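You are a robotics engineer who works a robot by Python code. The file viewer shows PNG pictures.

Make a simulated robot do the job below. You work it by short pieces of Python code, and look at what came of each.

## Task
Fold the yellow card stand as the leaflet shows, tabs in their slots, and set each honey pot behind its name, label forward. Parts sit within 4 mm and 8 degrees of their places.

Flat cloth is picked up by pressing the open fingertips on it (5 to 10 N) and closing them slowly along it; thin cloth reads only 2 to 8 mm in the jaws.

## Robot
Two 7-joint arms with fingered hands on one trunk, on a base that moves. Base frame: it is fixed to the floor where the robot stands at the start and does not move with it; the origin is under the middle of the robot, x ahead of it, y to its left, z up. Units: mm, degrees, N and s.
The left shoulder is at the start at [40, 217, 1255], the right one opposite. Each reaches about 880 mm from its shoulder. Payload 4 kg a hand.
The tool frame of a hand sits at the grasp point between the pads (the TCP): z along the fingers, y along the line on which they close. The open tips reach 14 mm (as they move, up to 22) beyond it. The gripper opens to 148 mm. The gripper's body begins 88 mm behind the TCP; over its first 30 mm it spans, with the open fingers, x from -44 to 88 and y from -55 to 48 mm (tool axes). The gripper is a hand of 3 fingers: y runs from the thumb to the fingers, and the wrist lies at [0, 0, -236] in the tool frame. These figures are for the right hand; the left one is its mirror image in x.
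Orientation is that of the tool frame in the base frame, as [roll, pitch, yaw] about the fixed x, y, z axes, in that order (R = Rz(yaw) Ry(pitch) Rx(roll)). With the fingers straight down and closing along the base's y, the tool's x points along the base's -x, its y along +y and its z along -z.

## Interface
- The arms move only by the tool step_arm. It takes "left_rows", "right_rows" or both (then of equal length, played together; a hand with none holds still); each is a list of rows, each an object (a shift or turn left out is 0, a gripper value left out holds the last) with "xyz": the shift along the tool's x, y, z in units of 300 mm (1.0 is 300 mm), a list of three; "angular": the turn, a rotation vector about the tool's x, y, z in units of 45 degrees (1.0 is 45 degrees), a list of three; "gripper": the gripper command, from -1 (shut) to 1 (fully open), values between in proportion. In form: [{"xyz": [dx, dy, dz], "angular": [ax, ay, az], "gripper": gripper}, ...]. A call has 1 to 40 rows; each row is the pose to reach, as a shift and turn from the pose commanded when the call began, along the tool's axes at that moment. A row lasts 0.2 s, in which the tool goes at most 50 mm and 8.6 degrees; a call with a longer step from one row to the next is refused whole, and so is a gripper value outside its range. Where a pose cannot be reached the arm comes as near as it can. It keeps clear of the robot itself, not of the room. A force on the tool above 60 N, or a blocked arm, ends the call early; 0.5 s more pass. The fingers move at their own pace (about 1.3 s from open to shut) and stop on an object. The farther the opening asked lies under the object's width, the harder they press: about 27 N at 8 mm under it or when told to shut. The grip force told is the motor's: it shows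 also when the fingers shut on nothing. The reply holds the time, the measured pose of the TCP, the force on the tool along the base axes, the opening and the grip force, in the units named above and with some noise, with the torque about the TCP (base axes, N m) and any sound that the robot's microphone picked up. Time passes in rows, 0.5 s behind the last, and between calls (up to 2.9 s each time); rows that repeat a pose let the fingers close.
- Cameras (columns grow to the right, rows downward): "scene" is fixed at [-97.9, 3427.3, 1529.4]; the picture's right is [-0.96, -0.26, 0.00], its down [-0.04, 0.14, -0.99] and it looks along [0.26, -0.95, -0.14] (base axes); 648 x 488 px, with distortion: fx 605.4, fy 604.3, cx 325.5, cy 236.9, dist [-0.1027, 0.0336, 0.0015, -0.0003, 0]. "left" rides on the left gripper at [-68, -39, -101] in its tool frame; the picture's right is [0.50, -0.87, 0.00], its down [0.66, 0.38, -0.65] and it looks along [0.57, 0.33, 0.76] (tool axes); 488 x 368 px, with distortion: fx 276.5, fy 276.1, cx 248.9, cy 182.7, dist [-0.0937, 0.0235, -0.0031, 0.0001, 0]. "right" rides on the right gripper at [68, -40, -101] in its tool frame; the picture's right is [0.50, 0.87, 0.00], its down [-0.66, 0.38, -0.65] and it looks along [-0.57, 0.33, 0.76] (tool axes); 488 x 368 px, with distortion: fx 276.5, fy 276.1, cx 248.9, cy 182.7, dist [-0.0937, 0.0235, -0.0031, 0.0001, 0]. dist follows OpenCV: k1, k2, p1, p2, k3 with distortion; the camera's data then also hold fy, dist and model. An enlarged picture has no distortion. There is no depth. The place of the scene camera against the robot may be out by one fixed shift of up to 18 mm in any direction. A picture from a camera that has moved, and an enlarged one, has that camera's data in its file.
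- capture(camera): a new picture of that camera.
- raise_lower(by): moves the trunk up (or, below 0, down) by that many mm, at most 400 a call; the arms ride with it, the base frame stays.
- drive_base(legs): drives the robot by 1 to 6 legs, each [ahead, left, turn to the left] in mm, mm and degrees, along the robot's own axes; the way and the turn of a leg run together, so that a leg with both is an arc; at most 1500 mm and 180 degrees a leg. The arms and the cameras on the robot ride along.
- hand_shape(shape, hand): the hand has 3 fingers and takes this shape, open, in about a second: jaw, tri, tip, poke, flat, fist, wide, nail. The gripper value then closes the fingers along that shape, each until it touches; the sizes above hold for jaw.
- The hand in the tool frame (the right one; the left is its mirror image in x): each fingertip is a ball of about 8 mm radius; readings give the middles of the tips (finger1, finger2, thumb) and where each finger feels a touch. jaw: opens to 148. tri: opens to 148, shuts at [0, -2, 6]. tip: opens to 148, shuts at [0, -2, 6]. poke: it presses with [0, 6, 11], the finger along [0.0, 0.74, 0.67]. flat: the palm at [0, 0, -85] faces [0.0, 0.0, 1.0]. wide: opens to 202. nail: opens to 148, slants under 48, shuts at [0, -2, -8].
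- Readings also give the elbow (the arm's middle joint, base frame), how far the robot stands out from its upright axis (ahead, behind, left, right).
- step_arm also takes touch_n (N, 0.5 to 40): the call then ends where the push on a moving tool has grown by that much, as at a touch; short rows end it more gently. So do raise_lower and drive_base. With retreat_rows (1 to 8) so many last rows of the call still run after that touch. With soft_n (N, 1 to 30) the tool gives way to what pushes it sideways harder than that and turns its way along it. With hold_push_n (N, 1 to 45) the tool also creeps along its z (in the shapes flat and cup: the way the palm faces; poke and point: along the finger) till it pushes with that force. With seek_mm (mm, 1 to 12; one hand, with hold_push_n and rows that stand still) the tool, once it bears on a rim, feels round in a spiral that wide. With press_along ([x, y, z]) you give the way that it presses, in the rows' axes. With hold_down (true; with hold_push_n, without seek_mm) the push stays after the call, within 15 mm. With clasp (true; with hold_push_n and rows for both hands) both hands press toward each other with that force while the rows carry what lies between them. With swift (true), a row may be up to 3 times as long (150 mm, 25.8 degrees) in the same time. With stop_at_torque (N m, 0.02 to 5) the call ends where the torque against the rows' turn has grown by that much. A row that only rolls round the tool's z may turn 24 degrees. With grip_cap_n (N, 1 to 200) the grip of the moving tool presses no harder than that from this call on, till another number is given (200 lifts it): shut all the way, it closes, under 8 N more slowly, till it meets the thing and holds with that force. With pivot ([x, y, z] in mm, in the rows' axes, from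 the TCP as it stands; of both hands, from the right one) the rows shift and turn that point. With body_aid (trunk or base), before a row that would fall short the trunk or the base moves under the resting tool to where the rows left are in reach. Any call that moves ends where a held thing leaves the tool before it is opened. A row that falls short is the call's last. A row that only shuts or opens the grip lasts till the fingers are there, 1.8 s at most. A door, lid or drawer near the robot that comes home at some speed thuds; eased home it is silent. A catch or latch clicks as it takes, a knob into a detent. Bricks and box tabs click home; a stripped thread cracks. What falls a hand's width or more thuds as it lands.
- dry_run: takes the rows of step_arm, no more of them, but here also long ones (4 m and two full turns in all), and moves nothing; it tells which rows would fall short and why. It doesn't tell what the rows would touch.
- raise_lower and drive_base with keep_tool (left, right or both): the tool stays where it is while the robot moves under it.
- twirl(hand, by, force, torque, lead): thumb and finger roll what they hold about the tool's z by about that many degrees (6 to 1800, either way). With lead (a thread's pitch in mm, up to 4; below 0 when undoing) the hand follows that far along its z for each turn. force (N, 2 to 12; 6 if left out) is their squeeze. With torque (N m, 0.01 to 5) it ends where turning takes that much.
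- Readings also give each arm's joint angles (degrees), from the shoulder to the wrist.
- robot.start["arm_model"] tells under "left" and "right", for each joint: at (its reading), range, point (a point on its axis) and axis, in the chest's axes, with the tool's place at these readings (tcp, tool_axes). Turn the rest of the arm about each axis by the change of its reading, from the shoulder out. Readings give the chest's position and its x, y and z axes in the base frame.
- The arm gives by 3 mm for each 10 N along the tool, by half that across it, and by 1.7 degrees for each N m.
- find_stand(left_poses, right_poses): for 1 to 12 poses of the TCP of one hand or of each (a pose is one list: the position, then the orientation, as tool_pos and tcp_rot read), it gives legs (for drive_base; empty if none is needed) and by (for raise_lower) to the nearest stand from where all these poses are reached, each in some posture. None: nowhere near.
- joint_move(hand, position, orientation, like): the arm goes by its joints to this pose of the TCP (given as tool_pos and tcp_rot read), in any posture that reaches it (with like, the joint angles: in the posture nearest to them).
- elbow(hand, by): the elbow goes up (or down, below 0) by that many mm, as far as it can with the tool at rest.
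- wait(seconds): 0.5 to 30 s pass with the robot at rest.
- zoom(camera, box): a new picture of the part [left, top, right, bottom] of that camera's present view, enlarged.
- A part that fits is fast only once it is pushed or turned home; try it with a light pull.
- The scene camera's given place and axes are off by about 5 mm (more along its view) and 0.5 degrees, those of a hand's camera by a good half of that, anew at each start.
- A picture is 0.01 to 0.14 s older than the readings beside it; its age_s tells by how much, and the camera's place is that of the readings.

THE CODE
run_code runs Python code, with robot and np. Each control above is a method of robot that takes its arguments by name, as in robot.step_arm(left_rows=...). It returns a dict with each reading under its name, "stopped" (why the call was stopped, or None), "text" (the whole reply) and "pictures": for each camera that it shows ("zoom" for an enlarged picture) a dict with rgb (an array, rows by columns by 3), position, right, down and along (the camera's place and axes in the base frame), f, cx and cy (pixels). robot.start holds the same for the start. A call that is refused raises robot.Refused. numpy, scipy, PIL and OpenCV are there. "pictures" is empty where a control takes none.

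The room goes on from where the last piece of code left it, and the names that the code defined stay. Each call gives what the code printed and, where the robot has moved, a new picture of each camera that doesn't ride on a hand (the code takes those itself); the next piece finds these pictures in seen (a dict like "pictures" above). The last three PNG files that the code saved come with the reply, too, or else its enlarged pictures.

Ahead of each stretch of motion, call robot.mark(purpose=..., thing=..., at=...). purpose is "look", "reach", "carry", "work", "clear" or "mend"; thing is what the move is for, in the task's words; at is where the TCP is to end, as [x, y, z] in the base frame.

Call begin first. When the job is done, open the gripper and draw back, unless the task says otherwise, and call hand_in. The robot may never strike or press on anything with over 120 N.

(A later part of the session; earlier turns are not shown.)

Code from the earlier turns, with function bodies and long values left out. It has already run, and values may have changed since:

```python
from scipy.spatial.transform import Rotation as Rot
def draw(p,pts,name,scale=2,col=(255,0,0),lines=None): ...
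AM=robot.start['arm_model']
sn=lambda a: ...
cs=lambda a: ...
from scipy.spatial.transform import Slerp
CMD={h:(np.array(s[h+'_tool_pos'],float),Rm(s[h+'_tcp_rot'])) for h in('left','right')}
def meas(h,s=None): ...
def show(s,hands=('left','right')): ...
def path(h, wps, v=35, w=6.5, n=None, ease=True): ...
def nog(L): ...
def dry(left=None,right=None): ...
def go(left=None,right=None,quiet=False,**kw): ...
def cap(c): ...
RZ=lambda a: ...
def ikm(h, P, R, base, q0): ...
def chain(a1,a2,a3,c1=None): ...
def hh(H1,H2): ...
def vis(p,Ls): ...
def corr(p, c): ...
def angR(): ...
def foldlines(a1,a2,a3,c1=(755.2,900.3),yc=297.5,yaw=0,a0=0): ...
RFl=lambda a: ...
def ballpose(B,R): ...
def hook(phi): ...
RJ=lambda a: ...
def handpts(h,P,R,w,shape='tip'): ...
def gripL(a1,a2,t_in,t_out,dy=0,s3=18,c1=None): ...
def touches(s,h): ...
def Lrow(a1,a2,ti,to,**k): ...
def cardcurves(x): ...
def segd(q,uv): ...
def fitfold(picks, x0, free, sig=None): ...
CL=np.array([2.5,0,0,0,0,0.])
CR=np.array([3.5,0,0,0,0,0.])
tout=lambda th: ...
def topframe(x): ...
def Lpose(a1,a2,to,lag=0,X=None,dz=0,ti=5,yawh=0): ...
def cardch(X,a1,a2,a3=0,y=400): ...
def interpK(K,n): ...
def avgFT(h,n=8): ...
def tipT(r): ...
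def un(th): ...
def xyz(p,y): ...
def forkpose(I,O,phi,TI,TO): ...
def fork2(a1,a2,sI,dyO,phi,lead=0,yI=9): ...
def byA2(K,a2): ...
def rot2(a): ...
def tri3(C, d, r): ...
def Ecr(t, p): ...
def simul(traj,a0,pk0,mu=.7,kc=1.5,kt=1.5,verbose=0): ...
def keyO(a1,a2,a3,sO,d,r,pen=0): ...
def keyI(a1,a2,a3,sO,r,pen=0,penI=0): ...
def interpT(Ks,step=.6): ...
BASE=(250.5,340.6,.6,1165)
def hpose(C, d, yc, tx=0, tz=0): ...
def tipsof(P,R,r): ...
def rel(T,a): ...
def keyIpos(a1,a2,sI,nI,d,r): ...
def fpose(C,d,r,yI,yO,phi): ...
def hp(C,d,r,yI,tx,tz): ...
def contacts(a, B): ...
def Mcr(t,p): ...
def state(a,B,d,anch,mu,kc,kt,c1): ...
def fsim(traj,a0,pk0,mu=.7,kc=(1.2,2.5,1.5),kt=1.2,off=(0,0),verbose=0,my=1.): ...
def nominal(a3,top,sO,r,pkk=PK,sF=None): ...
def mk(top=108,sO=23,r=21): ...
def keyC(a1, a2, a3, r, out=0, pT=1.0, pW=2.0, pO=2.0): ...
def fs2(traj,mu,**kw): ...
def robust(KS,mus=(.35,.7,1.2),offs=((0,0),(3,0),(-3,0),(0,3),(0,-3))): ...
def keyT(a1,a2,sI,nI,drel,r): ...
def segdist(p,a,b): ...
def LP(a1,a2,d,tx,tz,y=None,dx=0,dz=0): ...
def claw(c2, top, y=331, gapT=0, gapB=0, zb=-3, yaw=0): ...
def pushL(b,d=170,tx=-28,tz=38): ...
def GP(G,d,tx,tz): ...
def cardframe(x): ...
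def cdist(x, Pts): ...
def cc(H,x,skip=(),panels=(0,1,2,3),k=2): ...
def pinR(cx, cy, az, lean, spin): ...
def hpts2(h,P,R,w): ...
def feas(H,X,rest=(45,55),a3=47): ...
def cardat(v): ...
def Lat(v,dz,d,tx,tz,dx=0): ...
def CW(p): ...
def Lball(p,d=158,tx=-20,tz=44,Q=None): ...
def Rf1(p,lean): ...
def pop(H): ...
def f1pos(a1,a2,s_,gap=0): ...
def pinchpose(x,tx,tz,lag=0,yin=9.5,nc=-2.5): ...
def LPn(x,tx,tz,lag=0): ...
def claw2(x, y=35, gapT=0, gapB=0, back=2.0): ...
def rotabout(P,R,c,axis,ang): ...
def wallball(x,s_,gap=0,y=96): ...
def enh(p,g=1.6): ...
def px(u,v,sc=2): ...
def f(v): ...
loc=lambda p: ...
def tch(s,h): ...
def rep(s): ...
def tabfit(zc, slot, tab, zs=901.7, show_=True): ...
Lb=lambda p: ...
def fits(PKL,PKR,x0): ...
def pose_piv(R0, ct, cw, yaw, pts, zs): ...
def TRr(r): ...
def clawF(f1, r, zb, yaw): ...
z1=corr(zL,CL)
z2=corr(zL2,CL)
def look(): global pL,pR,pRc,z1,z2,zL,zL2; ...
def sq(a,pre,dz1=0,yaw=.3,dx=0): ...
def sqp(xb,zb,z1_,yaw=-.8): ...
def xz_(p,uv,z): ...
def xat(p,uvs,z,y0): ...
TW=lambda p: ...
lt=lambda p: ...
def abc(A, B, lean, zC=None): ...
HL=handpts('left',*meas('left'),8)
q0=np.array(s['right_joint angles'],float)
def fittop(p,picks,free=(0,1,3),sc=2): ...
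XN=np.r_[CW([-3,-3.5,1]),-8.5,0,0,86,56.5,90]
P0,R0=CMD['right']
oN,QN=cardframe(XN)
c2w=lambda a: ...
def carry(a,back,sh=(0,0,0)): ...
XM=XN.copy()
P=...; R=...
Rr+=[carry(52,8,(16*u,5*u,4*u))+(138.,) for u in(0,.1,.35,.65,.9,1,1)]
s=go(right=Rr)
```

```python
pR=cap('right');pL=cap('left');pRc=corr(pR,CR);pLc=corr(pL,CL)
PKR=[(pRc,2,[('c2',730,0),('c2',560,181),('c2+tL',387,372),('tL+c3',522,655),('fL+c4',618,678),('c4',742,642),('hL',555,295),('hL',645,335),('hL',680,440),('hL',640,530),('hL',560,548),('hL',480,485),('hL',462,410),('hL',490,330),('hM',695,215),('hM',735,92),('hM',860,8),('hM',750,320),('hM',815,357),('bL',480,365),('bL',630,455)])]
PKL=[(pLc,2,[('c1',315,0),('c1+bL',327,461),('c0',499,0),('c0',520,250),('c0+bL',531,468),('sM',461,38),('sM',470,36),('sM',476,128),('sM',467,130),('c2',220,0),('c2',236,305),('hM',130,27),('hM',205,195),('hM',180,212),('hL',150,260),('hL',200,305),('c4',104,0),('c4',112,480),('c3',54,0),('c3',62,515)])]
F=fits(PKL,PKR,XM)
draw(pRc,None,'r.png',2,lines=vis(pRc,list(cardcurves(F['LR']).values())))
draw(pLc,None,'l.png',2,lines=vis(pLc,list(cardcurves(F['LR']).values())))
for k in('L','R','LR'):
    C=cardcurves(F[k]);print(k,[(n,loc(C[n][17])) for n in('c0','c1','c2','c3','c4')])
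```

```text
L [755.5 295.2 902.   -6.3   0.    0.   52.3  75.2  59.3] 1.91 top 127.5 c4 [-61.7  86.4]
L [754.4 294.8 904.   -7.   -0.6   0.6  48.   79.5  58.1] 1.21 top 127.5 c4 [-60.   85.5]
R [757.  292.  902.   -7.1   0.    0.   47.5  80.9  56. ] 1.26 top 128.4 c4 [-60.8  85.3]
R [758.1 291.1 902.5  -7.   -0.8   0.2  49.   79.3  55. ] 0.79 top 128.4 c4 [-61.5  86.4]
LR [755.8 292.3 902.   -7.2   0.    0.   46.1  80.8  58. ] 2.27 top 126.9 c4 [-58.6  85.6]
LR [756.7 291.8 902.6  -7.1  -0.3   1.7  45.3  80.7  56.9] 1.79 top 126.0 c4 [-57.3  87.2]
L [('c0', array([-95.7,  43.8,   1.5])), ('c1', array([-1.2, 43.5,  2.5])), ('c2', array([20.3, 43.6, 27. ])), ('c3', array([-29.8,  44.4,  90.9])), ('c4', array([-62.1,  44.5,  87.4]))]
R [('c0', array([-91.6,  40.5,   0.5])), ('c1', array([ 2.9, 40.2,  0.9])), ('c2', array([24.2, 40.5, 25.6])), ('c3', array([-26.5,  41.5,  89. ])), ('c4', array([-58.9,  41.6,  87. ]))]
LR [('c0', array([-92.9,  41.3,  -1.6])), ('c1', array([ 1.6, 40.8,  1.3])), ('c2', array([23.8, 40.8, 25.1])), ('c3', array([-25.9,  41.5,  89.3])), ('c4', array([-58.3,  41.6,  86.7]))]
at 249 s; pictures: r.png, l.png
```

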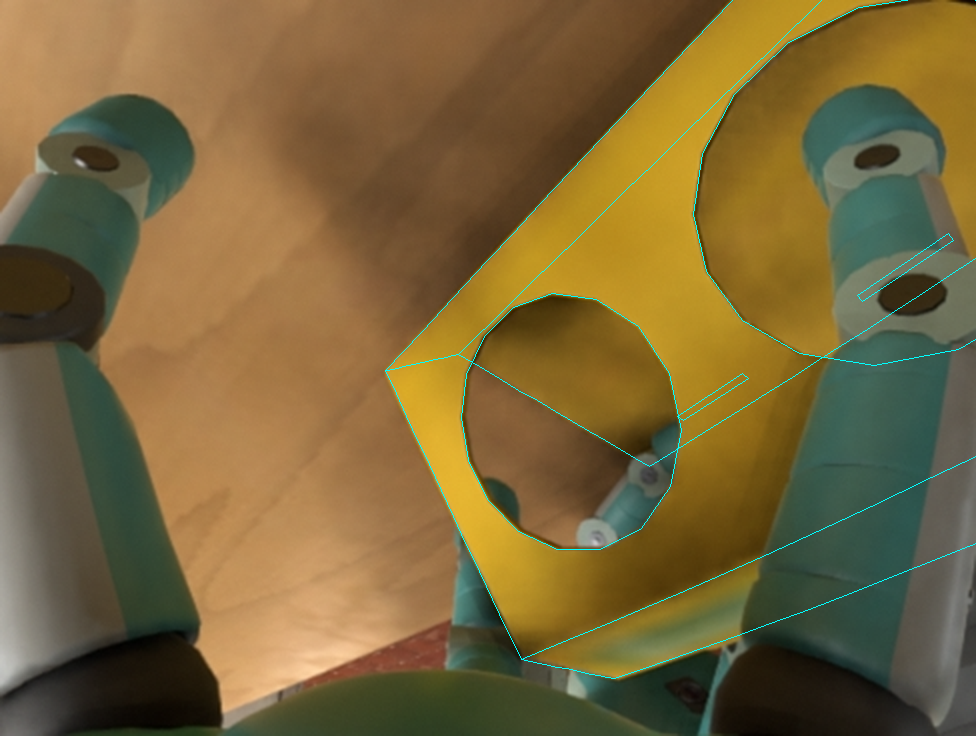

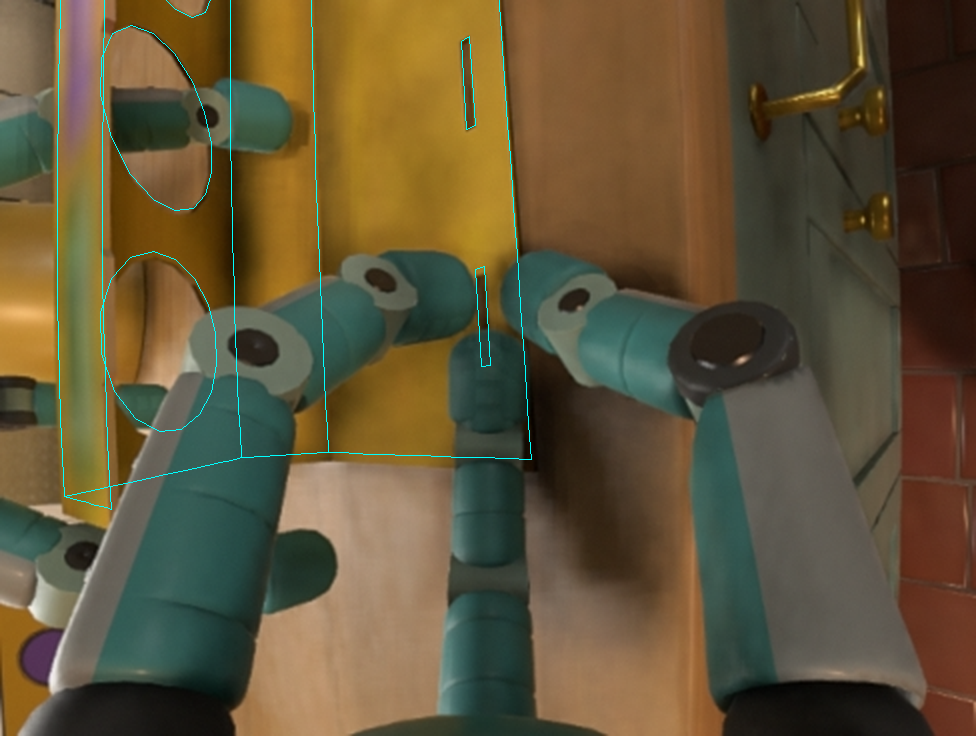

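```python
XW=np.array([756.3,293,902,-7.,0,0,48,80,57.]);oW,QW=cardframe(XW)
WW=lambda p:oW+QW@np.array(p,float)
lw=lambda p:(QW.T@(np.array(p)-oW)).round(1)
def f1pt(a1,phi,s1=71,gap=0):
    c2=33*np.array([cs(a1),sn(a1)]);u=np.array([cs(phi),sn(phi)]);n=np.array([u[1],-u[0]]);return c2+u*s1+n*(9.3+gap)
def clawL(a1,phi,lean,s1=71,gap=0,r=53,y=51):
    R=QW@RJ(-lean);p=f1pt(a1,phi,s1,gap);return WW([p[0],y,p[1]])-R@TRr(r)[0],R
q0=np.array(s['right_joint angles'],float)
print(AM['right']['range'])
for phi,lean in((128,20),(128,28),(140,28),(148,28),(148,33),(155,27),(165,17),(172,10)):
    P,R=clawL(45,phi,lean);q,e,el=ikm('right',P,R,BASE,[97,9,-100,70,-105,104,100]);H=handpts('right',P,R,90)
    x=XW.copy();x[6:8]=45,phi-45
    print(phi,lean,[lw(P+R@t) for t in TRr(53)[:2]],'wrist',(P-236*R[:,2]).round(),q.round(),round(e,1),cc(H,x,skip=('fA2',),k=2),'edge',chain(*x[6:],(0,0))[3].round(1))
```

```text
[[-66.0, 170.0], [-23.0, 147.0], [-147.0, 147.0], [2.0, 144.0], [-164.0, 164.0], [-164.0, 164.0], [-172.0, 172.0]]
128 20 [array([-13.,  51.,  85.]), array([61.7, 96.9, 57.8])] wrist [ 881.  329. 1196.] [  98.   -1. -106.   42. -100.  122.   67.] 0.0 [(11.7, 'fA1', 2), (11.7, 'fA1', 3)] edge [-59.3  84.2]
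128 28 [array([-13.,  51.,  85.]), array([57.1, 96.9, 47.7])] wrist [ 909.  326. 1176.] [  93.  -13. -114.   11. -109.  146.   35.] 1.5 [(13.3, 'fA1', 2), (13.3, 'fA1', 3)] edge [-59.3  84.2]
140 28 [array([-25.1,  51. ,  76.1]), array([45.1, 96.9, 38.8])] wrist [ 897.  327. 1167.] [  94.   -6. -110.   30. -100.  133.   55.] 0.0 [(15.5, 'fA1', 2), (15.5, 'fA1', 3)] edge [-70.2  65.7]
148 28 [array([-31.9,  51. ,  68.8]), array([38.2, 96.9, 31.5])] wrist [ 890.  328. 1160.] [  94.   -4. -108.   36.  -99.  129.   60.] 0.0 [(8.9, 'fB2', 1), (8.9, 'fB2', 2)] edge [-75.3  52.3]
148 33 [array([-31.9,  51. ,  68.8]), array([34.7, 96.9, 25.5])] wrist [ 906.  326. 1145.] [  91.  -11. -115.   16. -104.  145.   39.] 0.0 [(3.4, 'fB2', 1), (3.4, 'fB2', 2)] edge [-75.3  52.3]
155 27 [array([-37.1,  51. ,  61.8]), array([33.7, 96.9, 25.7])] wrist [ 882.  329. 1155.] [  94.   -1. -106.   42.  -98.  125.   66.] 0.0 [(2.5, 'fB2', 1), (2.5, 'fB2', 2)] edge [-78.1  40.1]
165 17 [array([-42.8,  51. ,  50.7]), array([33.2, 96.9, 27.5])] wrist [ 841.  334. 1169.] [  96.    5. -102.   61. -100.  111.   85.] 0.0 [(2.5, 'fB2', 1), (2.5, 'fB2', 2)] edge [-79.5  22.3]
172 10 [array([-45.7,  51. ,  42.4]), array([32.6, 96.9, 28.6])] wrist [ 811.  338. 1174.] [  96.    8. -101.   71. -104.  105.   96.] 0.0 [(2.5, 'fB2', 1), (2.5, 'fB2', 2)] edge [-78.7   9.8]
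at 249 s; pictures: none, as the robot has not moved
```

```python
Pm,Rm_=meas('right');CMD['right']=((CMD['right'][0]+Pm)/2,CMD['right'][1])
P0,R0=CMD['right'];r1=45.
Pp,Rp=clawL(48,128,17,s1=69,gap=7,r=r1)
sl_=Slerp([0,1],Rot.from_matrix(np.array([R0,Rp])))
wr=[(P0+QW@np.array([3,0,28]),R0,None),(P0+QW@np.array([17,0,54]),sl_(.06).as_matrix(),138.),((P0+Pp)/2+QW@np.array([14,0,36]),sl_(.5).as_matrix(),104.),(Pp+QW@np.array([3,0,3]),sl_(.97).as_matrix(),74.),(Pp,Rp,74.)]
Ra=path('right',wr,v=18,w=7.5);print(len(Ra))
HL=handpts('left',*meas('left'),8)
for P,R,g in Ra:
    H=handpts('right',P,R,g);print(round(g),cc(H,XW,k=1),hh(HL,H)[0],lw(P+R@TRr(g/2+8)[0]))
Rb=[clawL(a1,phi,ln,s1=69,gap=g_,r=r1)+(None,) for a1,phi,ln,g_ in((48,128,17.5,3),(47.5,129,18,0),(47,132,19,0),(46.5,136,20.5,0),(46,140,22,0),(45.5,144,23,0),(45,147,24,0),(45,148,24,0))]
t=dry(right=Ra+Rb)
```

```text
15
138 [(-1.9, 'fA1', 2)] 47.2 [-11.3   4.5  40.5]
138 [(-0.3, 'fA1', 2)] 54.1 [-9.7  4.5 52.3]
138 [(2.4, 'fA2', 2)] 65.9 [-7.3  5.2 65.9]
138 [(8.3, 'fA2', 2)] 77.9 [-1.4  6.3 80.8]
134 [(9.7, 'fA2', 2)] 86.9 [-2.   9.6 86.2]
127 [(9.5, 'fA2', 2)] 96.6 [-5.  14.8 89.8]
119 [(9.7, 'fA2', 2)] 93.9 [-7.2 19.9 93. ]
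111 [(10.2, 'fA2', 2)] 90.8 [-8.6 24.9 95.6]
103 [(10.6, 'fA2', 2)] 88.0 [-9.4 30.1 97.5]
97 [(10.9, 'fA2', 2)] 85.8 [-9.7 34.4 98.4]
91 [(11.2, 'fA2', 2)] 84.4 [-9.2 37.9 98.2]
86 [(11.4, 'fA2', 2)] 83.5 [-8.1 41.1 97.1]
81 [(11.4, 'fA2', 2)] 82.7 [-6.8 44.2 95.3]
76 [(11.1, 'fA2', 2)] 82.1 [-5.4 47.4 93. ]
74 [(6.9, 'fA2', 2)] 77.7 [-7.6 51.  88.9]
every row is in reach
right fingertips at the last pose, as now bent (base frame): [[699.0, 351.0, 984.0], [816.0, 403.0, 935.0], [800.0, 271.0, 934.0]]
at 249 s; pictures: scene
```

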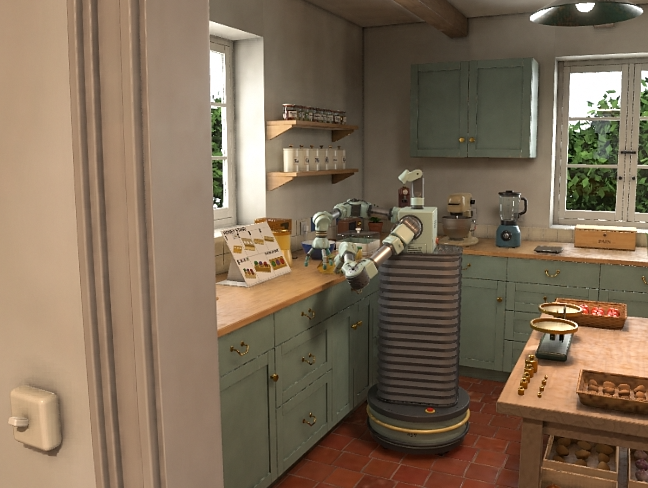

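```python
Pp,Rp=clawL(48,128,17,s1=69,gap=9,r=r1)
wr=[(P0+QW@np.array([8,0,24]),R0,None),(P0+QW@np.array([23,0,52]),sl_(.06).as_matrix(),138.),((P0+Pp)/2+QW@np.array([19,0,38]),sl_(.5).as_matrix(),100.),(Pp+QW@np.array([7,0,6]),sl_(.94).as_matrix(),74.),(Pp,Rp,74.)]
Ra=path('right',wr,v=18,w=7.5)
def gsteps(L,g0,mn=4):
    out=[];gl=g0;gend=L[-1][2]
    for P,R,g in L:
        if abs(g-gl)>=mn and (abs(g-gend)>=mn or abs(g-gend)<1e-6): gl=float(g);out.append((P,R,gl))
        elif abs(g-gl)>=mn: gl=float(gend);out.append((P,R,gl))
        else: out.append((P,R,None))
    return out
print([cc(handpts('right',P,R,g),XW,k=1)[0][0] for P,R,g in Ra]);Ra=gsteps(Ra,138);print([a[2] for a in Ra])
L=[Lb([-87.3,79.8,z_]) for z_ in(2,3,4,4.3)];L+=[L[-1]]*(len(Ra)-len(L))
robot.mark(purpose='mend',thing='top of the card stand',at=[float(a) for a in Pp])
s=go(left=L,right=Ra);rep(s);rR=r1;TR=TRr(rR)
pR=cap('right');pL=cap('left');pRc=corr(pR,CR);pLc=corr(pL,CL)
draw(pRc,None,'r.png',2,lines=vis(pRc,list(cardcurves(XW).values())))
draw(pLc,None,'l.png',2,lines=vis(pLc,list(cardcurves(XW).values())))
```

```text
[0.5, 4.4, 9.3, 14.1, 14.4, 14.7, 15.9, 17.1, 17.9, 18.1, 18.3, 18.3, 18.1, 17.6, 8.9]
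[None, None, None, None, 133.46642306238056, 125.06369579535365, 116.26962774618917, 107.33713444157159, 99.00315068954171, 93.2539162436812, 87.89919069891664, 82.99750930082848, 78.52907184625997, 74.0, None]
t 252.6 stopped: None
  left pos [667.3, 382.0, 920.4] rot [150.7, 49.1, 78.8] F [-3.8, -1.0, 11.6] M [0.08, -0.07, 0.05] w 8.6 gf 0.0
    tips [[-9.7, 5.3, 6.1], [10.5, 6.6, 6.8], [0.4, -13.1, 6.1]] q [42.0, 45.6, -54.0, 134.5, -141.6, 64.9, -120.4]
  right pos [802.2, 338.0, 983.3] rot [170.9, -15.0, -155.9] F [0.4, -0.6, -0.3] M [-0.01, 0.04, 0.0] w 73.0 gf 0.1
    tips [[38.2, 22.7, 6.1], [-37.4, 21.7, 5.8], [0.5, -45.2, 6.0]] q [101.2, 0.2, -108.9, 47.1, -94.4, 116.8, 72.2]
  > left_touch: [-, [17.9, 5.5, 11.1], -]
  > left joints allow a turn about the tool's z of: [110.0, -340.0]
  > right joints allow a turn about the tool's z of: [100.0, -240.0]
left [array([-91.2,  64.9,  24.9]), array([-88.7,  78. ,   9.7]), array([-107.2,   66. ,   11.4])] touch [None, array([-87.4,  79.5,   1.3]), None]
  cmd-meas [ 2.6  1.1 -5.7] [ 0.4  0.5 -0.4]
right [array([-3.2, 47. , 89.8]), array([60. , 83.6, 70.4]), array([60.1,  6.7, 69.8])] touch None
  cmd-meas [-1.2  0.9  1.4] [ 0.4 -0.3 -0.1]
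at 253 s; pictures: scene, r.png, l.png
```

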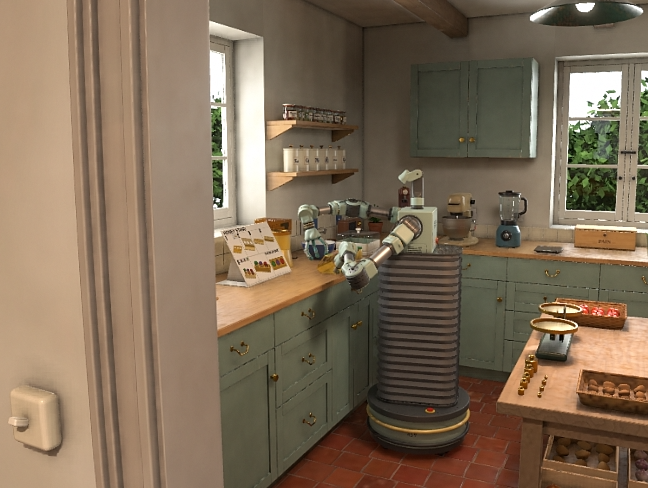

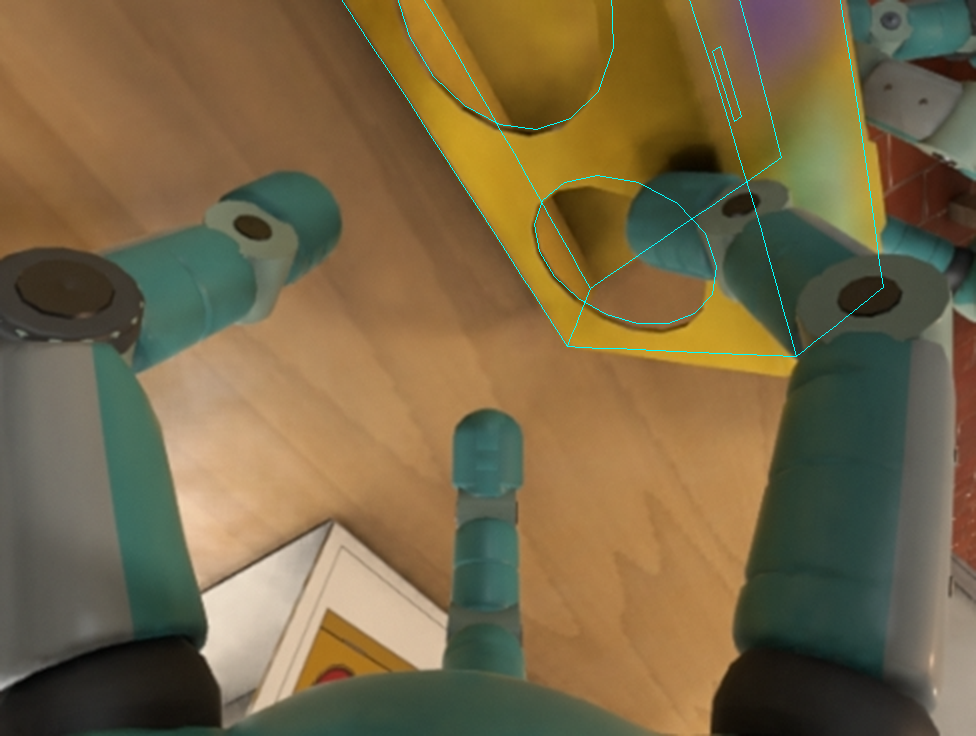

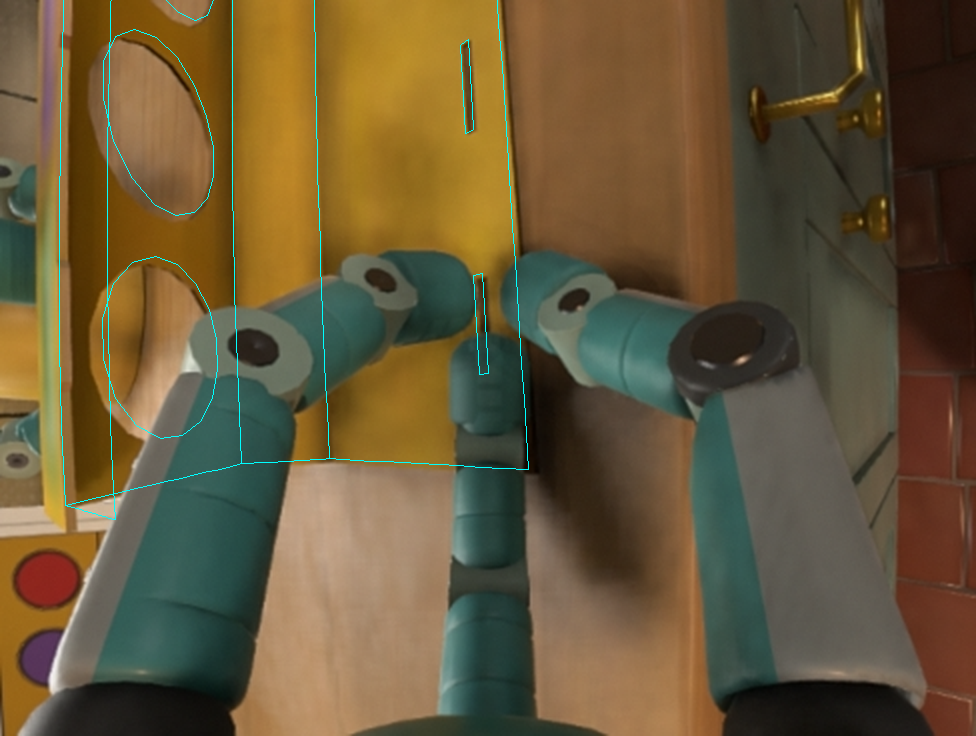

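```python
Rb=[clawL(a1,phi,ln,s1=69,gap=g_,r=r1)+(None,) for a1,phi,ln,g_ in((48,124,17.3,1.5),(47,126,18,0),(46,129.5,19,0),(45,133.5,20,0),(44.5,137.5,21.5,0),(44,141.5,22.5,0),(43.5,145,23.5,0),(43,147.5,24,0),(43,148,24,0))]
print([lw(Rb[-1][0]+Rb[-1][1]@t) for t in TR])
t=dry(right=Rb)
if 'every row' in t:
    robot.mark(purpose='work',thing='top of the card stand',at=[float(a) for a in Rb[-1][0]])
    s=go(right=Rb);show(s,['left']);loc=lw;rep(s)
```

```text
[array([-29.5,  51. ,  67. ]), array([32.2, 90. , 39.5]), array([32.2, 12. , 39.5])]
every row is in reach
right fingertips at the last pose, as now bent (base frame): [[735.0, 347.0, 968.0], [799.0, 377.0, 941.0], [790.0, 300.0, 940.0]]
t 254.7 stopped: None
  right pos [777.5, 341.1, 956.1] rot [167.1, -21.0, -154.7] F [0.2, -0.3, 0.4] M [-0.02, 0.01, 0.01] w 73.8 gf 0.0
    tips [[38.2, 23.3, 6.3], [-38.8, 21.7, 6.6], [0.5, -45.2, 6.0]] q [97.6, 0.2, -109.3, 47.0, -92.4, 119.1, 70.9]
  > left_touch: [-, [18.1, 4.7, 11.1], -]
  > right_touch: [[41.4, 20.0, 14.7], -, -]
  > right joints allow a turn about the tool's z of: [100.0, -240.0]
t 254.7 stopped: None
  left pos [667.4, 382.4, 920.1] rot [150.8, 49.0, 78.8] F [-3.7, 1.0, 12.0] M [0.1, -0.03, 0.0] w 7.9 gf 0.1
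    tips [[-9.7, 5.3, 6.1], [10.5, 6.6, 6.8], [0.4, -13.1, 6.1]] q [42.0, 45.6, -54.0, 134.5, -141.6, 64.9, -120.4]
  > left_touch: [-, [18.1, 4.7, 11.1], -]
  > right_touch: [[41.4, 20.0, 14.7], -, -]
  > right joints allow a turn about the tool's z of: [100.0, -240.0]
left [array([-92.2,  68.9,  23.6]), array([-89.7,  82.1,   8.4]), array([-108.2,   70. ,   10.1])] touch [None, array([-89.1,  83.5,  -0.4]), None]
  cmd-meas [ 2.5  0.7 -5.4] [ 0.3  0.4 -0.4]
right [array([-28.1,  51.5,  66.9]), array([33.2, 88.5, 38.7]), array([32.8, 10.9, 39.4])] touch [array([-32.7,  47.1,  59.7]), None, None]
  cmd-meas [-1.   0.8  0. ] [ 0.3 -0.4 -0.1]
at 255 s; pictures: scene
```

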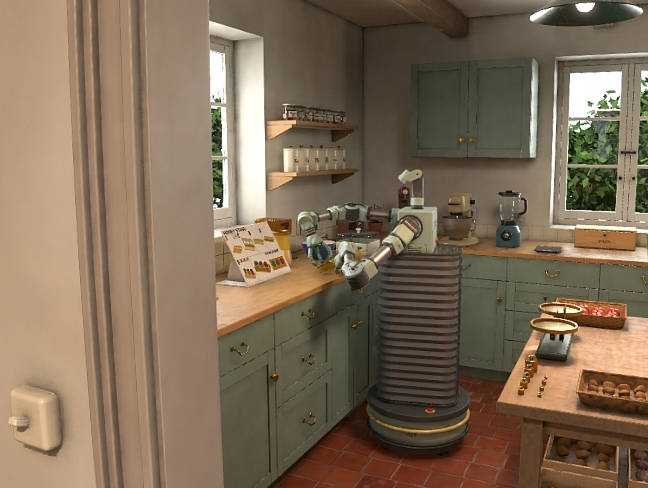

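```python
x=XW.copy();x[6:]=48,100,55
pR=cap('right');pL=cap('left');pRc=corr(pR,CR);pLc=corr(pL,CL)
draw(pRc,None,'r.png',2,lines=vis(pRc,list(cardcurves(x).values())))
draw(pLc,None,'l.png',2,lines=vis(pLc,list(cardcurves(x).values())))
```

```text
at 255 s; pictures: r.png, l.png
```

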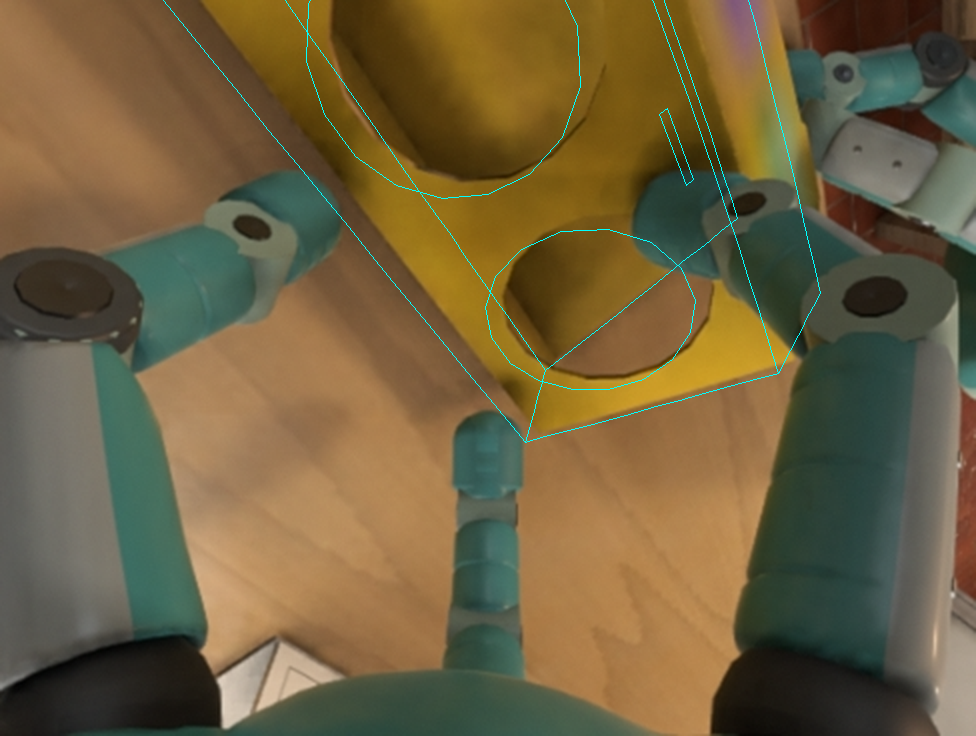

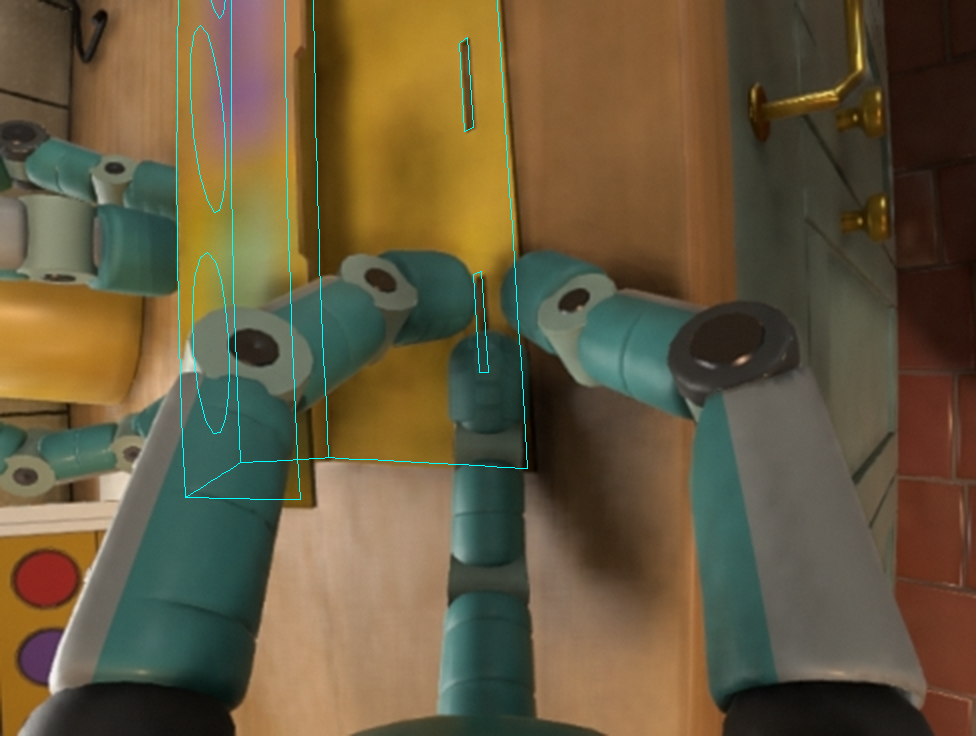

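```python
PKR=[(pRc,2,[('c2',203,0),('c2',345,185),('c2+tL',535,432),('tL',790,360),('c3',688,0),('c3',738,172),('c4',780,0),('c4',802,122),('hM',330,30),('hM',340,90),('hM',415,168),('hM',490,181),('hM',560,150),('hM',603,80),('hL',560,228),('hL',503,300),('hL',530,355),('hL',600,378),('hL',680,355),('hL',712,300),('c1',335,35),('c1',418,160),('c1+bL',552,360),('bL',665,278)])]
PKL=[(pLc,2,[('c1',313,0),('c1+bL',329,461),('c0',499,0),('c0',520,250),('c0+bL',531,470),('sM',461,42),('sM',470,39),('sM',475,129),('sM',467,132),('c4',293,0),('c4',297,200),('c4+fL',313,506),('c3',178,0),('c3',178,310)])]
F=fits(PKL,PKR,x)
for k in('L','R','LR'):
    C=cardcurves(F[k]);print(k,[(n,lw(C[n][17])) for n in('c0','c1','c2','c3','c4')])
H=handpts('left',*meas('left'),8);print([(n,lw(p).tolist()) for n,p in zip(H[0],H[1]) if n in('fB1','fB2')][::2])
```

```text
L [755.7 294.1 902.   -6.6   0.    0.   57.9  91.1  56.3] 0.62 top 149.0 c4 [-81.7  55.5]
L [755.3 294.1 902.9  -6.7  -0.    0.3  55.1  93.8  56.4] 0.43 top 148.9 c4 [-80.3  54.7]
R [751.3 293.4 902.   -7.4   0.    0.   50.   98.2  53.2] 0.95 top 148.1 c4 [-78.3  56. ]
R [751.2 292.8 902.9  -7.4  -0.8  -0.7  50.4  98.7  53. ] 0.66 top 149.1 c4 [-79.   54.5]
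LR [753.4 292.8 902.   -7.6   0.    0.   54.1  94.7  54.3] 1.93 top 148.8 c4 [-80.2  55.7]
LR [751.5 292.6 903.4  -7.5  -0.8  -1.8  52.   98.3  54.3] 1.57 top 150.3 c4 [-80.   52.4]
L [('c0', array([-95.9,  46.4,   0.3])), ('c1', array([-1.4, 46.8,  0.8])), ('c2', array([17.1, 46.9, 27.7])), ('c3', array([-52.7,  46.6,  69.2])), ('c4', array([-82. ,  46.5,  55.1]))]
R [('c0', array([-99.2,  45.7,   1.4])), ('c1', array([-4.7, 45. ,  0.3])), ('c2', array([16.4, 45.2, 25.2])), ('c3', array([-52.8,  46.3,  67.6])), ('c4', array([-83. ,  46.4,  55.7]))]
LR [('c0', array([-98.8,  45.8,   3.8])), ('c1', array([-4.3, 44.9,  0.8])), ('c2', array([16.6, 45. , 25.8])), ('c3', array([-52.7,  46.2,  68.2])), ('c4', array([-82.6,  46.3,  55.6]))]
[('fB1', [-99.1, 88.2, 79.0]), ('fB1', [-96.5, 81.9, 62.4]), ('fB1', [-93.9, 75.6, 45.9]), ('fB2', [-93.3, 73.9, 40.9]), ('fB2', [-92.1, 70.5, 31.1])]
at 255 s; pictures: none, as the robot has not moved
```

```python
def hand3(f1,th,f2dir,r):
    # finger1 at f1, thumb toward th (world); finger2 on the side f2dir
    T=TRr(r);a=T[2]-T[0];a/=np.linalg.norm(a);b=T[1]-T[0];b-=a*(a@b);b/=np.linalg.norm(b)
    A=th-f1;A/=np.linalg.norm(A);B=np.array(f2dir,float);B-=A*(A@B);B/=np.linalg.norm(B)
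    R=np.stack([A,B,np.cross(A,B)],1)@np.stack([a,b,np.cross(a,b)],1).T;return f1-R@T[0],R
f1=WW([-29.2,42.5,67]);th=WW([17,42.5-55.3,37.3])
Pl,Rl=hand3(f1,th,WW([40,66,40])-f1,r1)
print([lw(Pl+Rl@t) for t in TR],'lean',np.degrees(np.arccos(-Rl[2,2])).round(1))
c2p=lambda a:WW([-1.6+33*cs(a),0,33*sn(a)])
def ride(a1,phi,dz=0):
    Rr_=Rot.from_rotvec(-QW[:,1]*np.radians(phi-149)).as_matrix()
    return c2p(a1)+Rr_@(Pl-c2p(55))+[0,0,dz],Rr_@Rl,None
Pu,Ru=hand3(f1,th+[0,0,5],WW([40,66,44])-f1,r1)
wr=[(Pu,Ru,None),ride(55,149,-1),ride(50,149,-1.7),ride(43,150.5,-1.7),ride(38.5,156,-1.5),ride(37.5,164,-1.5),ride(37.5,171,-1.5)]
Rr=nog(path('right',wr,v=5,w=4.2));Rr+=[Rr[-1]]*2;print(len(Rr),[lw(Rr[-1][0]+Rr[-1][1]@t) for t in TR])
HL=handpts('left',*meas('left'),8);print(min(hh(HL,handpts('right',P,R,74))[0] for P,R,g in Rr))
t=dry(right=Rr)
if 'every row' in t:
    robot.mark(purpose='work',thing='top of the card stand',at=[float(a) for a in Rr[-1][0]])
    s=go(right=Rr);show(s,['left']);rep(s)
```

```text
[array([-29.2,  42.5,  67. ]), array([41. , 61.3, 38.8]), array([ 17. , -12.8,  37.3])] lean 25.4
17 [array([-33.5,  42.5,  38.2]), array([42.1, 61.3, 38.4]), array([ 20.4, -12.8,  28. ])]
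44.1
every row is in reach
right fingertips at the last pose, as now bent (base frame): [[728.0, 339.0, 939.0], [806.0, 348.0, 939.0], [775.0, 277.0, 929.0]]
t 258.2 stopped: None
  right pos [769.8, 320.0, 943.3] rot [171.3, -0.3, -173.1] F [0.8, -0.2, 2.6] M [-0.11, -0.01, 0.05] w 74.5 gf 0.0
    tips [[39.3, 22.0, 5.7], [-38.8, 21.7, 6.6], [0.5, -45.2, 6.0]] q [97.8, 18.8, -100.0, 88.1, -104.4, 89.7, 124.4]
  > left_mean force: [-2.68, 0.33, 10.62]
  > left_touch: [-, [17.9, 5.0, 10.7], -]
  > right_mean force: [1.67, -0.44, 2.65]
  > right_touch: [[41.7, 18.2, 15.4], -, [5.5, -49.5, 14.6]]
  > right joints allow a turn about the tool's z of: [50.0, -290.0]
t 258.2 stopped: None
  left pos [667.8, 382.3, 920.0] rot [150.7, 49.0, 78.7] F [-4.0, 0.1, 10.8] M [0.09, -0.04, 0.0] w 8.0 gf 0.0
    tips [[-9.7, 5.3, 6.1], [10.5, 6.6, 6.8], [0.4, -13.1, 6.1]] q [42.0, 45.6, -54.0, 134.5, -141.6, 64.8, -120.5]
  > left_mean force: [-2.68, 0.33, 10.62]
  > left_touch: [-, [17.9, 5.0, 10.7], -]
  > right_mean force: [1.67, -0.44, 2.65]
  > right_touch: [[41.7, 18.2, 15.4], -, [5.5, -49.5, 14.6]]
  > right joints allow a turn about the tool's z of: [50.0, -290.0]
left [array([-91.8,  68.9,  23.5]), array([-89.3,  82. ,   8.3]), array([-107.8,   69.9,   10. ])] touch [None, array([-88.7,  83.6,   0. ]), None]
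  cmd-meas [ 2.1  0.8 -5.3] [ 0.3  0.5 -0.5]
right [array([-33.5,  40.9,  39.2]), array([42.4, 59.6, 37.9]), array([ 20.1, -14.2,  28.5])] touch [array([-35.3,  38.2,  29. ]), None, array([ 15.8, -18.3,  19.4])]
  cmd-meas [-0.1  1.  -0.5] [-0.1 -0.4 -0.2]
at 258 s; pictures: scene
```

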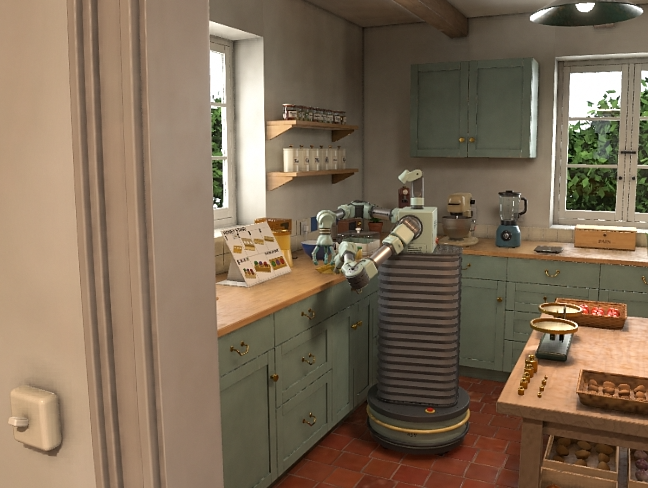

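```python
look()
```

```text
at 258 s; pictures: b.png, r.png, a.png
```

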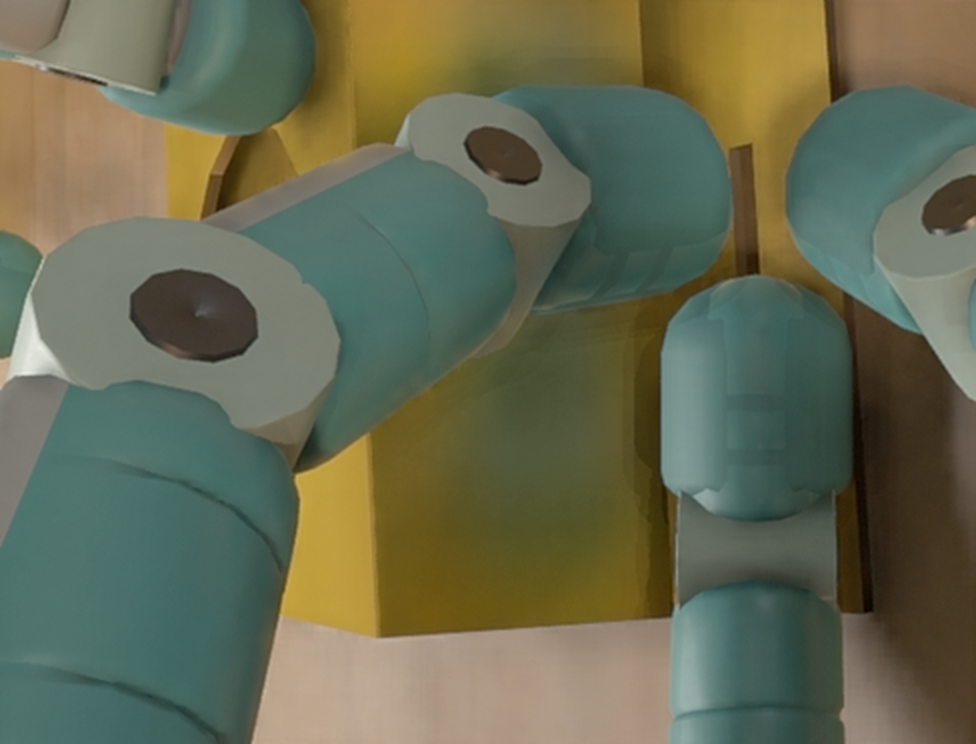

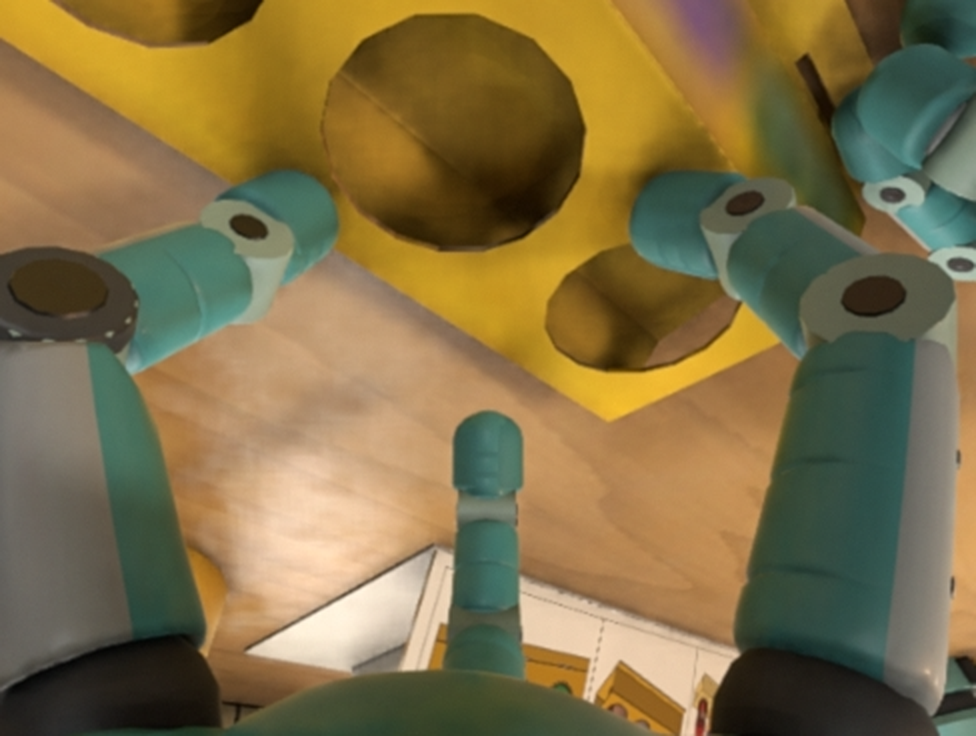

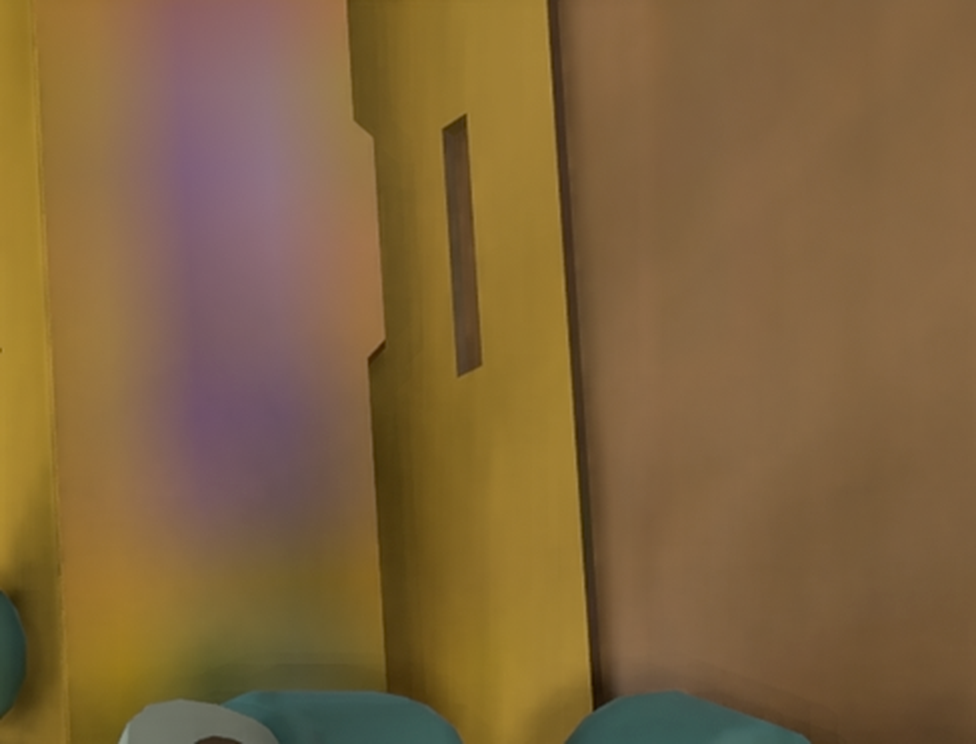

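```python
PKL=[(z1,2,[('c0',547,0),('c0',593,700),('c3',33,0),('c3',68,740),('c4',347,0),('c4',368,362),('c4',386,690),('sM',442,129),('sM',466,113),('sM',482,365),('sM',458,377)]),
 (z2,2,[('c0',825,0),('c0+bL',862,611),('c3',350,0),('c3+tL',378,637),('tL',283,616),('fL+c4',673,614),('c4',639,0),('c2',164,130),('c2',169,220),('hL',230,137),('hL',211,175),('hL',203,217),('hL',274,128),('hL',298,175),('sL',730,149),('sL',751,144),('sL',759,274)])]
PKR=[(pRc,2,[('hM',445,14),('hM',586,130),('hM',465,251),('hM',321,130),('hM',360,40),('hM',545,220),('hL',546,315),('hL',610,370),('hL',700,352),('hL',600,252),('c2',0,40),('c2',230,185),('c2',338,253),('c2+tL',611,421),('tL',780,345),('c3',612,0),('c3',735,170),('c1',340,70),('c1',510,215),('c1+bL',652,362),('bL',725,295),('hR',165,46),('hR',255,10),('c0',845,0),('c0',872,62),('c4',750,0),('c4+fL',866,225),('sL',796,62),('sL',807,53)])]
x=XW.copy();x[6:]=35,135,55
F=fits(PKL,PKR,x)
tabfit(z1,[(442,129),(466,113),(482,365),(458,377)],[(373,137),(385,339),(353,120),(368,358)])
for k in 'LR':
    C=cardcurves(F[k]);print(k,[(n,lw(C[n][12]),lw(C[n][21])) for n in('c0','c1','c2','c3','c4')])
```

```text
L [755.2 294.  902.   -7.    0.    0.   35.3 134.1  58.8] 0.44 top 169.4 c4 [-74.9   9.5]
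L [754.9 294.1 902.9  -7.1  -0.    0.3  33.1 136.2  58.5] 0.34 top 169.2 c4 [-74.3   8.9]
R [752.8 293.2 902.   -7.7   0.    0.   28.2 139.7  56.3] 2.77 top 167.9 c4 [-74.    9.8]
R [752.3 293.  903.7  -8.   -0.6   0.8  25.5 141.6  55.4] 2.15 top 167.1 c4 [-73.7  10.2]
LR [753.7 293.  902.   -7.8   0.    0.   31.  137.5  56.1] 2.24 top 168.4 c4 [-74.7  10.2]
LR [752.9 292.7 903.6  -8.1  -0.7  -0.1  29.1 139.5  55.4] 1.87 top 168.6 c4 [-74.5   9.3]
slot [array([-79.9, -13.7,  -0.3]), array([-83.6, -13.7,  -0.3]), array([-83.7,  14.5,  -0.3]), array([-80.1,  14.5,  -0.3])] tab tip x,z,hw / root [ 5.   7.6 11.2  6.5  9.  13.2] [-0.1  0.   0.1 -0.   0.2 -0.  -0.2  0. ]
L [('c0', array([-96.1,   1. ,   0.3]), array([-96. ,  83.5,   0.3])), ('c1', array([-1.6,  0.9,  0.9]), array([-1.5, 83.4,  0.8])), ('c2', array([25.7,  0.9, 18.8]), array([25.7, 83.4, 18.7])), ('c3', array([-54.2,   1. ,  33.5]), array([-54.1,  83.5,  33.4])), ('c4', array([-75.9,   1. ,   9.4]), array([-75.8,  83.5,   9.3]))]
R [('c0', array([-98.5,   1.1,   0.3]), array([-97.1,  83.6,  -0.6])), ('c1', array([-4. , -0.5,  1.7]), array([-2.6, 81.9,  0.8])), ('c2', array([25.2, -0.9, 16.1]), array([26.6, 81.6, 15.3])), ('c3', array([-54.2,   0.7,  33.1]), array([-52.8,  83.1,  32.2])), ('c4', array([-77.8,   0.8,  10.8]), array([-76.4,  83.3,   9.9]))]
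at 258 s; pictures: none, as the robot has not moved
```

```python
def clawW(f1,r,zb,yaw=0):
    f1=np.array(f1,float);lean=np.degrees(np.arcsin((f1[2]-zb)/(1.5*r)));R=QW@RZ(yaw)@RJ(-lean)
    return WW(f1)-R@TRr(r)[0],R,None
Rr=[ride(39,171.6,-1.3),ride(42.5,172.7,-1),ride(46,173.8,-.8),ride(47,174.2,-.5)]
Pa,Ra_,_=Rr[-1];f1=lw(Pa+Ra_@TR[0])+[0,0,-.5];print(f1,lw(Pa+Ra_@TR[2]))
Pb,Rb_,_=clawW(f1,48,36.5,-.3);sl_=Slerp([0,1],Rot.from_matrix(np.array([Ra_,Rb_])))
Rup=rotabout(Pa,Ra_,WW(f1),np.cross(Ra_@(TR[2]-TR[0]),[0,0,1])/np.linalg.norm(np.cross(Ra_@(TR[2]-TR[0]),[0,0,1])),2.5)[1]
sl_=Slerp([0,1],Rot.from_matrix(np.array([Rup,Rb_])))
for u,w_ in((0,74),(.25,74),(.55,74),(.85,80),(1,80)):
    R=sl_(u).as_matrix();Rr.append((WW(f1)-R@TRr(w_/2+8)[0],R,None if w_==74 else 80.))
Rr+=[clawW(f1,48,z,-.3) for z in(34,30.5,27.5,25.5,25.5,25.5)]
wl_=74
for P,R,g in Rr:
    wl_=g or wl_;print([lw(P+R@t).tolist() for t in TRr(wl_/2+8)])
t=dry(right=Rr)
if 'every row' in t:
    robot.mark(purpose='work',thing='back wall of the card stand',at=[float(a) for a in Rr[-1][0]])
    s=go(right=Rr);show(s,['left']);rep(s);rR=48.;TR=TRr(rR)
```

```text
[-38.2  42.5  39.5] [ 16.2 -12.8  32.8]
[[-34.3, 42.5, 38.5], [41.4, 61.3, 39.4], [19.8, -12.8, 28.8]]
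[[-35.9, 42.5, 39.2], [39.7, 61.3, 41.6], [18.3, -12.8, 30.6]]
[[-37.7, 42.5, 39.7], [37.9, 61.3, 43.5], [16.7, -12.8, 32.1]]
[[-38.2, 42.5, 40.0], [37.3, 61.3, 44.4], [16.2, -12.8, 32.8]]
[[-38.2, 42.5, 39.5], [37.1, 61.5, 45.6], [16.4, -13.0, 35.7]]
[[-38.2, 42.5, 39.5], [35.8, 66.7, 43.5], [20.0, -9.3, 36.2]]
[[-38.2, 42.5, 39.5], [33.6, 72.7, 40.9], [23.9, -4.5, 36.6]]
[[-38.2, 42.5, 39.5], [35.6, 80.8, 38.0], [31.8, -2.3, 36.5]]
[[-38.2, 42.5, 39.5], [34.0, 83.7, 36.5], [33.5, 0.6, 36.5]]
[[-38.2, 42.5, 39.5], [33.8, 83.7, 34.0], [33.4, 0.6, 34.0]]
[[-38.2, 42.5, 39.5], [33.4, 83.7, 30.5], [33.0, 0.6, 30.5]]
[[-38.2, 42.5, 39.5], [33.0, 83.7, 27.5], [32.6, 0.6, 27.5]]
[[-38.2, 42.5, 39.5], [32.6, 83.7, 25.5], [32.2, 0.6, 25.5]]
[[-38.2, 42.5, 39.5], [32.6, 83.7, 25.5], [32.2, 0.6, 25.5]]
[[-38.2, 42.5, 39.5], [32.6, 83.7, 25.5], [32.2, 0.6, 25.5]]
every row is in reach
right fingertips at the last pose, as now bent (base frame): [[727.0, 339.0, 940.0], [798.0, 369.0, 927.0], [787.0, 292.0, 926.0]]
t 261.2 stopped: None
  right pos [771.8, 332.6, 937.1] rot [174.2, -9.8, -157.1] F [0.5, -0.3, -0.7] M [0.0, 0.0, 0.02] w 80.4 gf 0.1
    tips [[41.9, 23.6, 5.6], [-40.7, 23.9, 5.7], [0.0, -48.3, 6.1]] q [99.0, 8.5, -105.9, 71.0, -97.3, 100.8, 95.3]
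  > left_mean force: [-2.63, 0.45, 11.02]
  > left_touch: [-, [18.4, 4.8, 11.0], -]
  > right_mean force: [0.1, 0.04, 0.13]
  > right joints allow a turn about the tool's z of: [80.0, -260.0]
t 261.2 stopped: None
  left pos [669.2, 382.9, 920.3] rot [150.7, 49.0, 78.7] F [-1.7, 0.7, 10.2] M [0.09, -0.06, 0.05] w 7.9 gf 0.2
    tips [[-9.7, 5.3, 6.1], [9.8, 5.5, 5.7], [0.4, -13.1, 6.1]] q [42.0, 45.6, -54.0, 134.5, -141.7, 64.8, -120.4]
  > left_mean force: [-2.63, 0.45, 11.02]
  > left_touch: [-, [18.4, 4.8, 11.0], -]
  > right_mean force: [0.1, 0.04, 0.13]
  > right joints allow a turn about the tool's z of: [80.0, -260.0]
left [array([-90.5,  69.6,  23.8]), array([-89.5,  82.7,   9.4]), array([-106.5,   70.7,   10.3])] touch [None, array([-87.3,  84.5,  -0.3]), None]
  cmd-meas [ 0.7  0.2 -5.6] [ 0.3  0.5 -0.5]
right [array([-37.7,  41.2,  39.1]), array([32.7, 82. , 25. ]), array([32.6, -0.9, 24.3])] touch None
  cmd-meas [-0.4  1.1  1. ] [ 0.2 -0.1 -0.3]
at 261 s; pictures: scene
```

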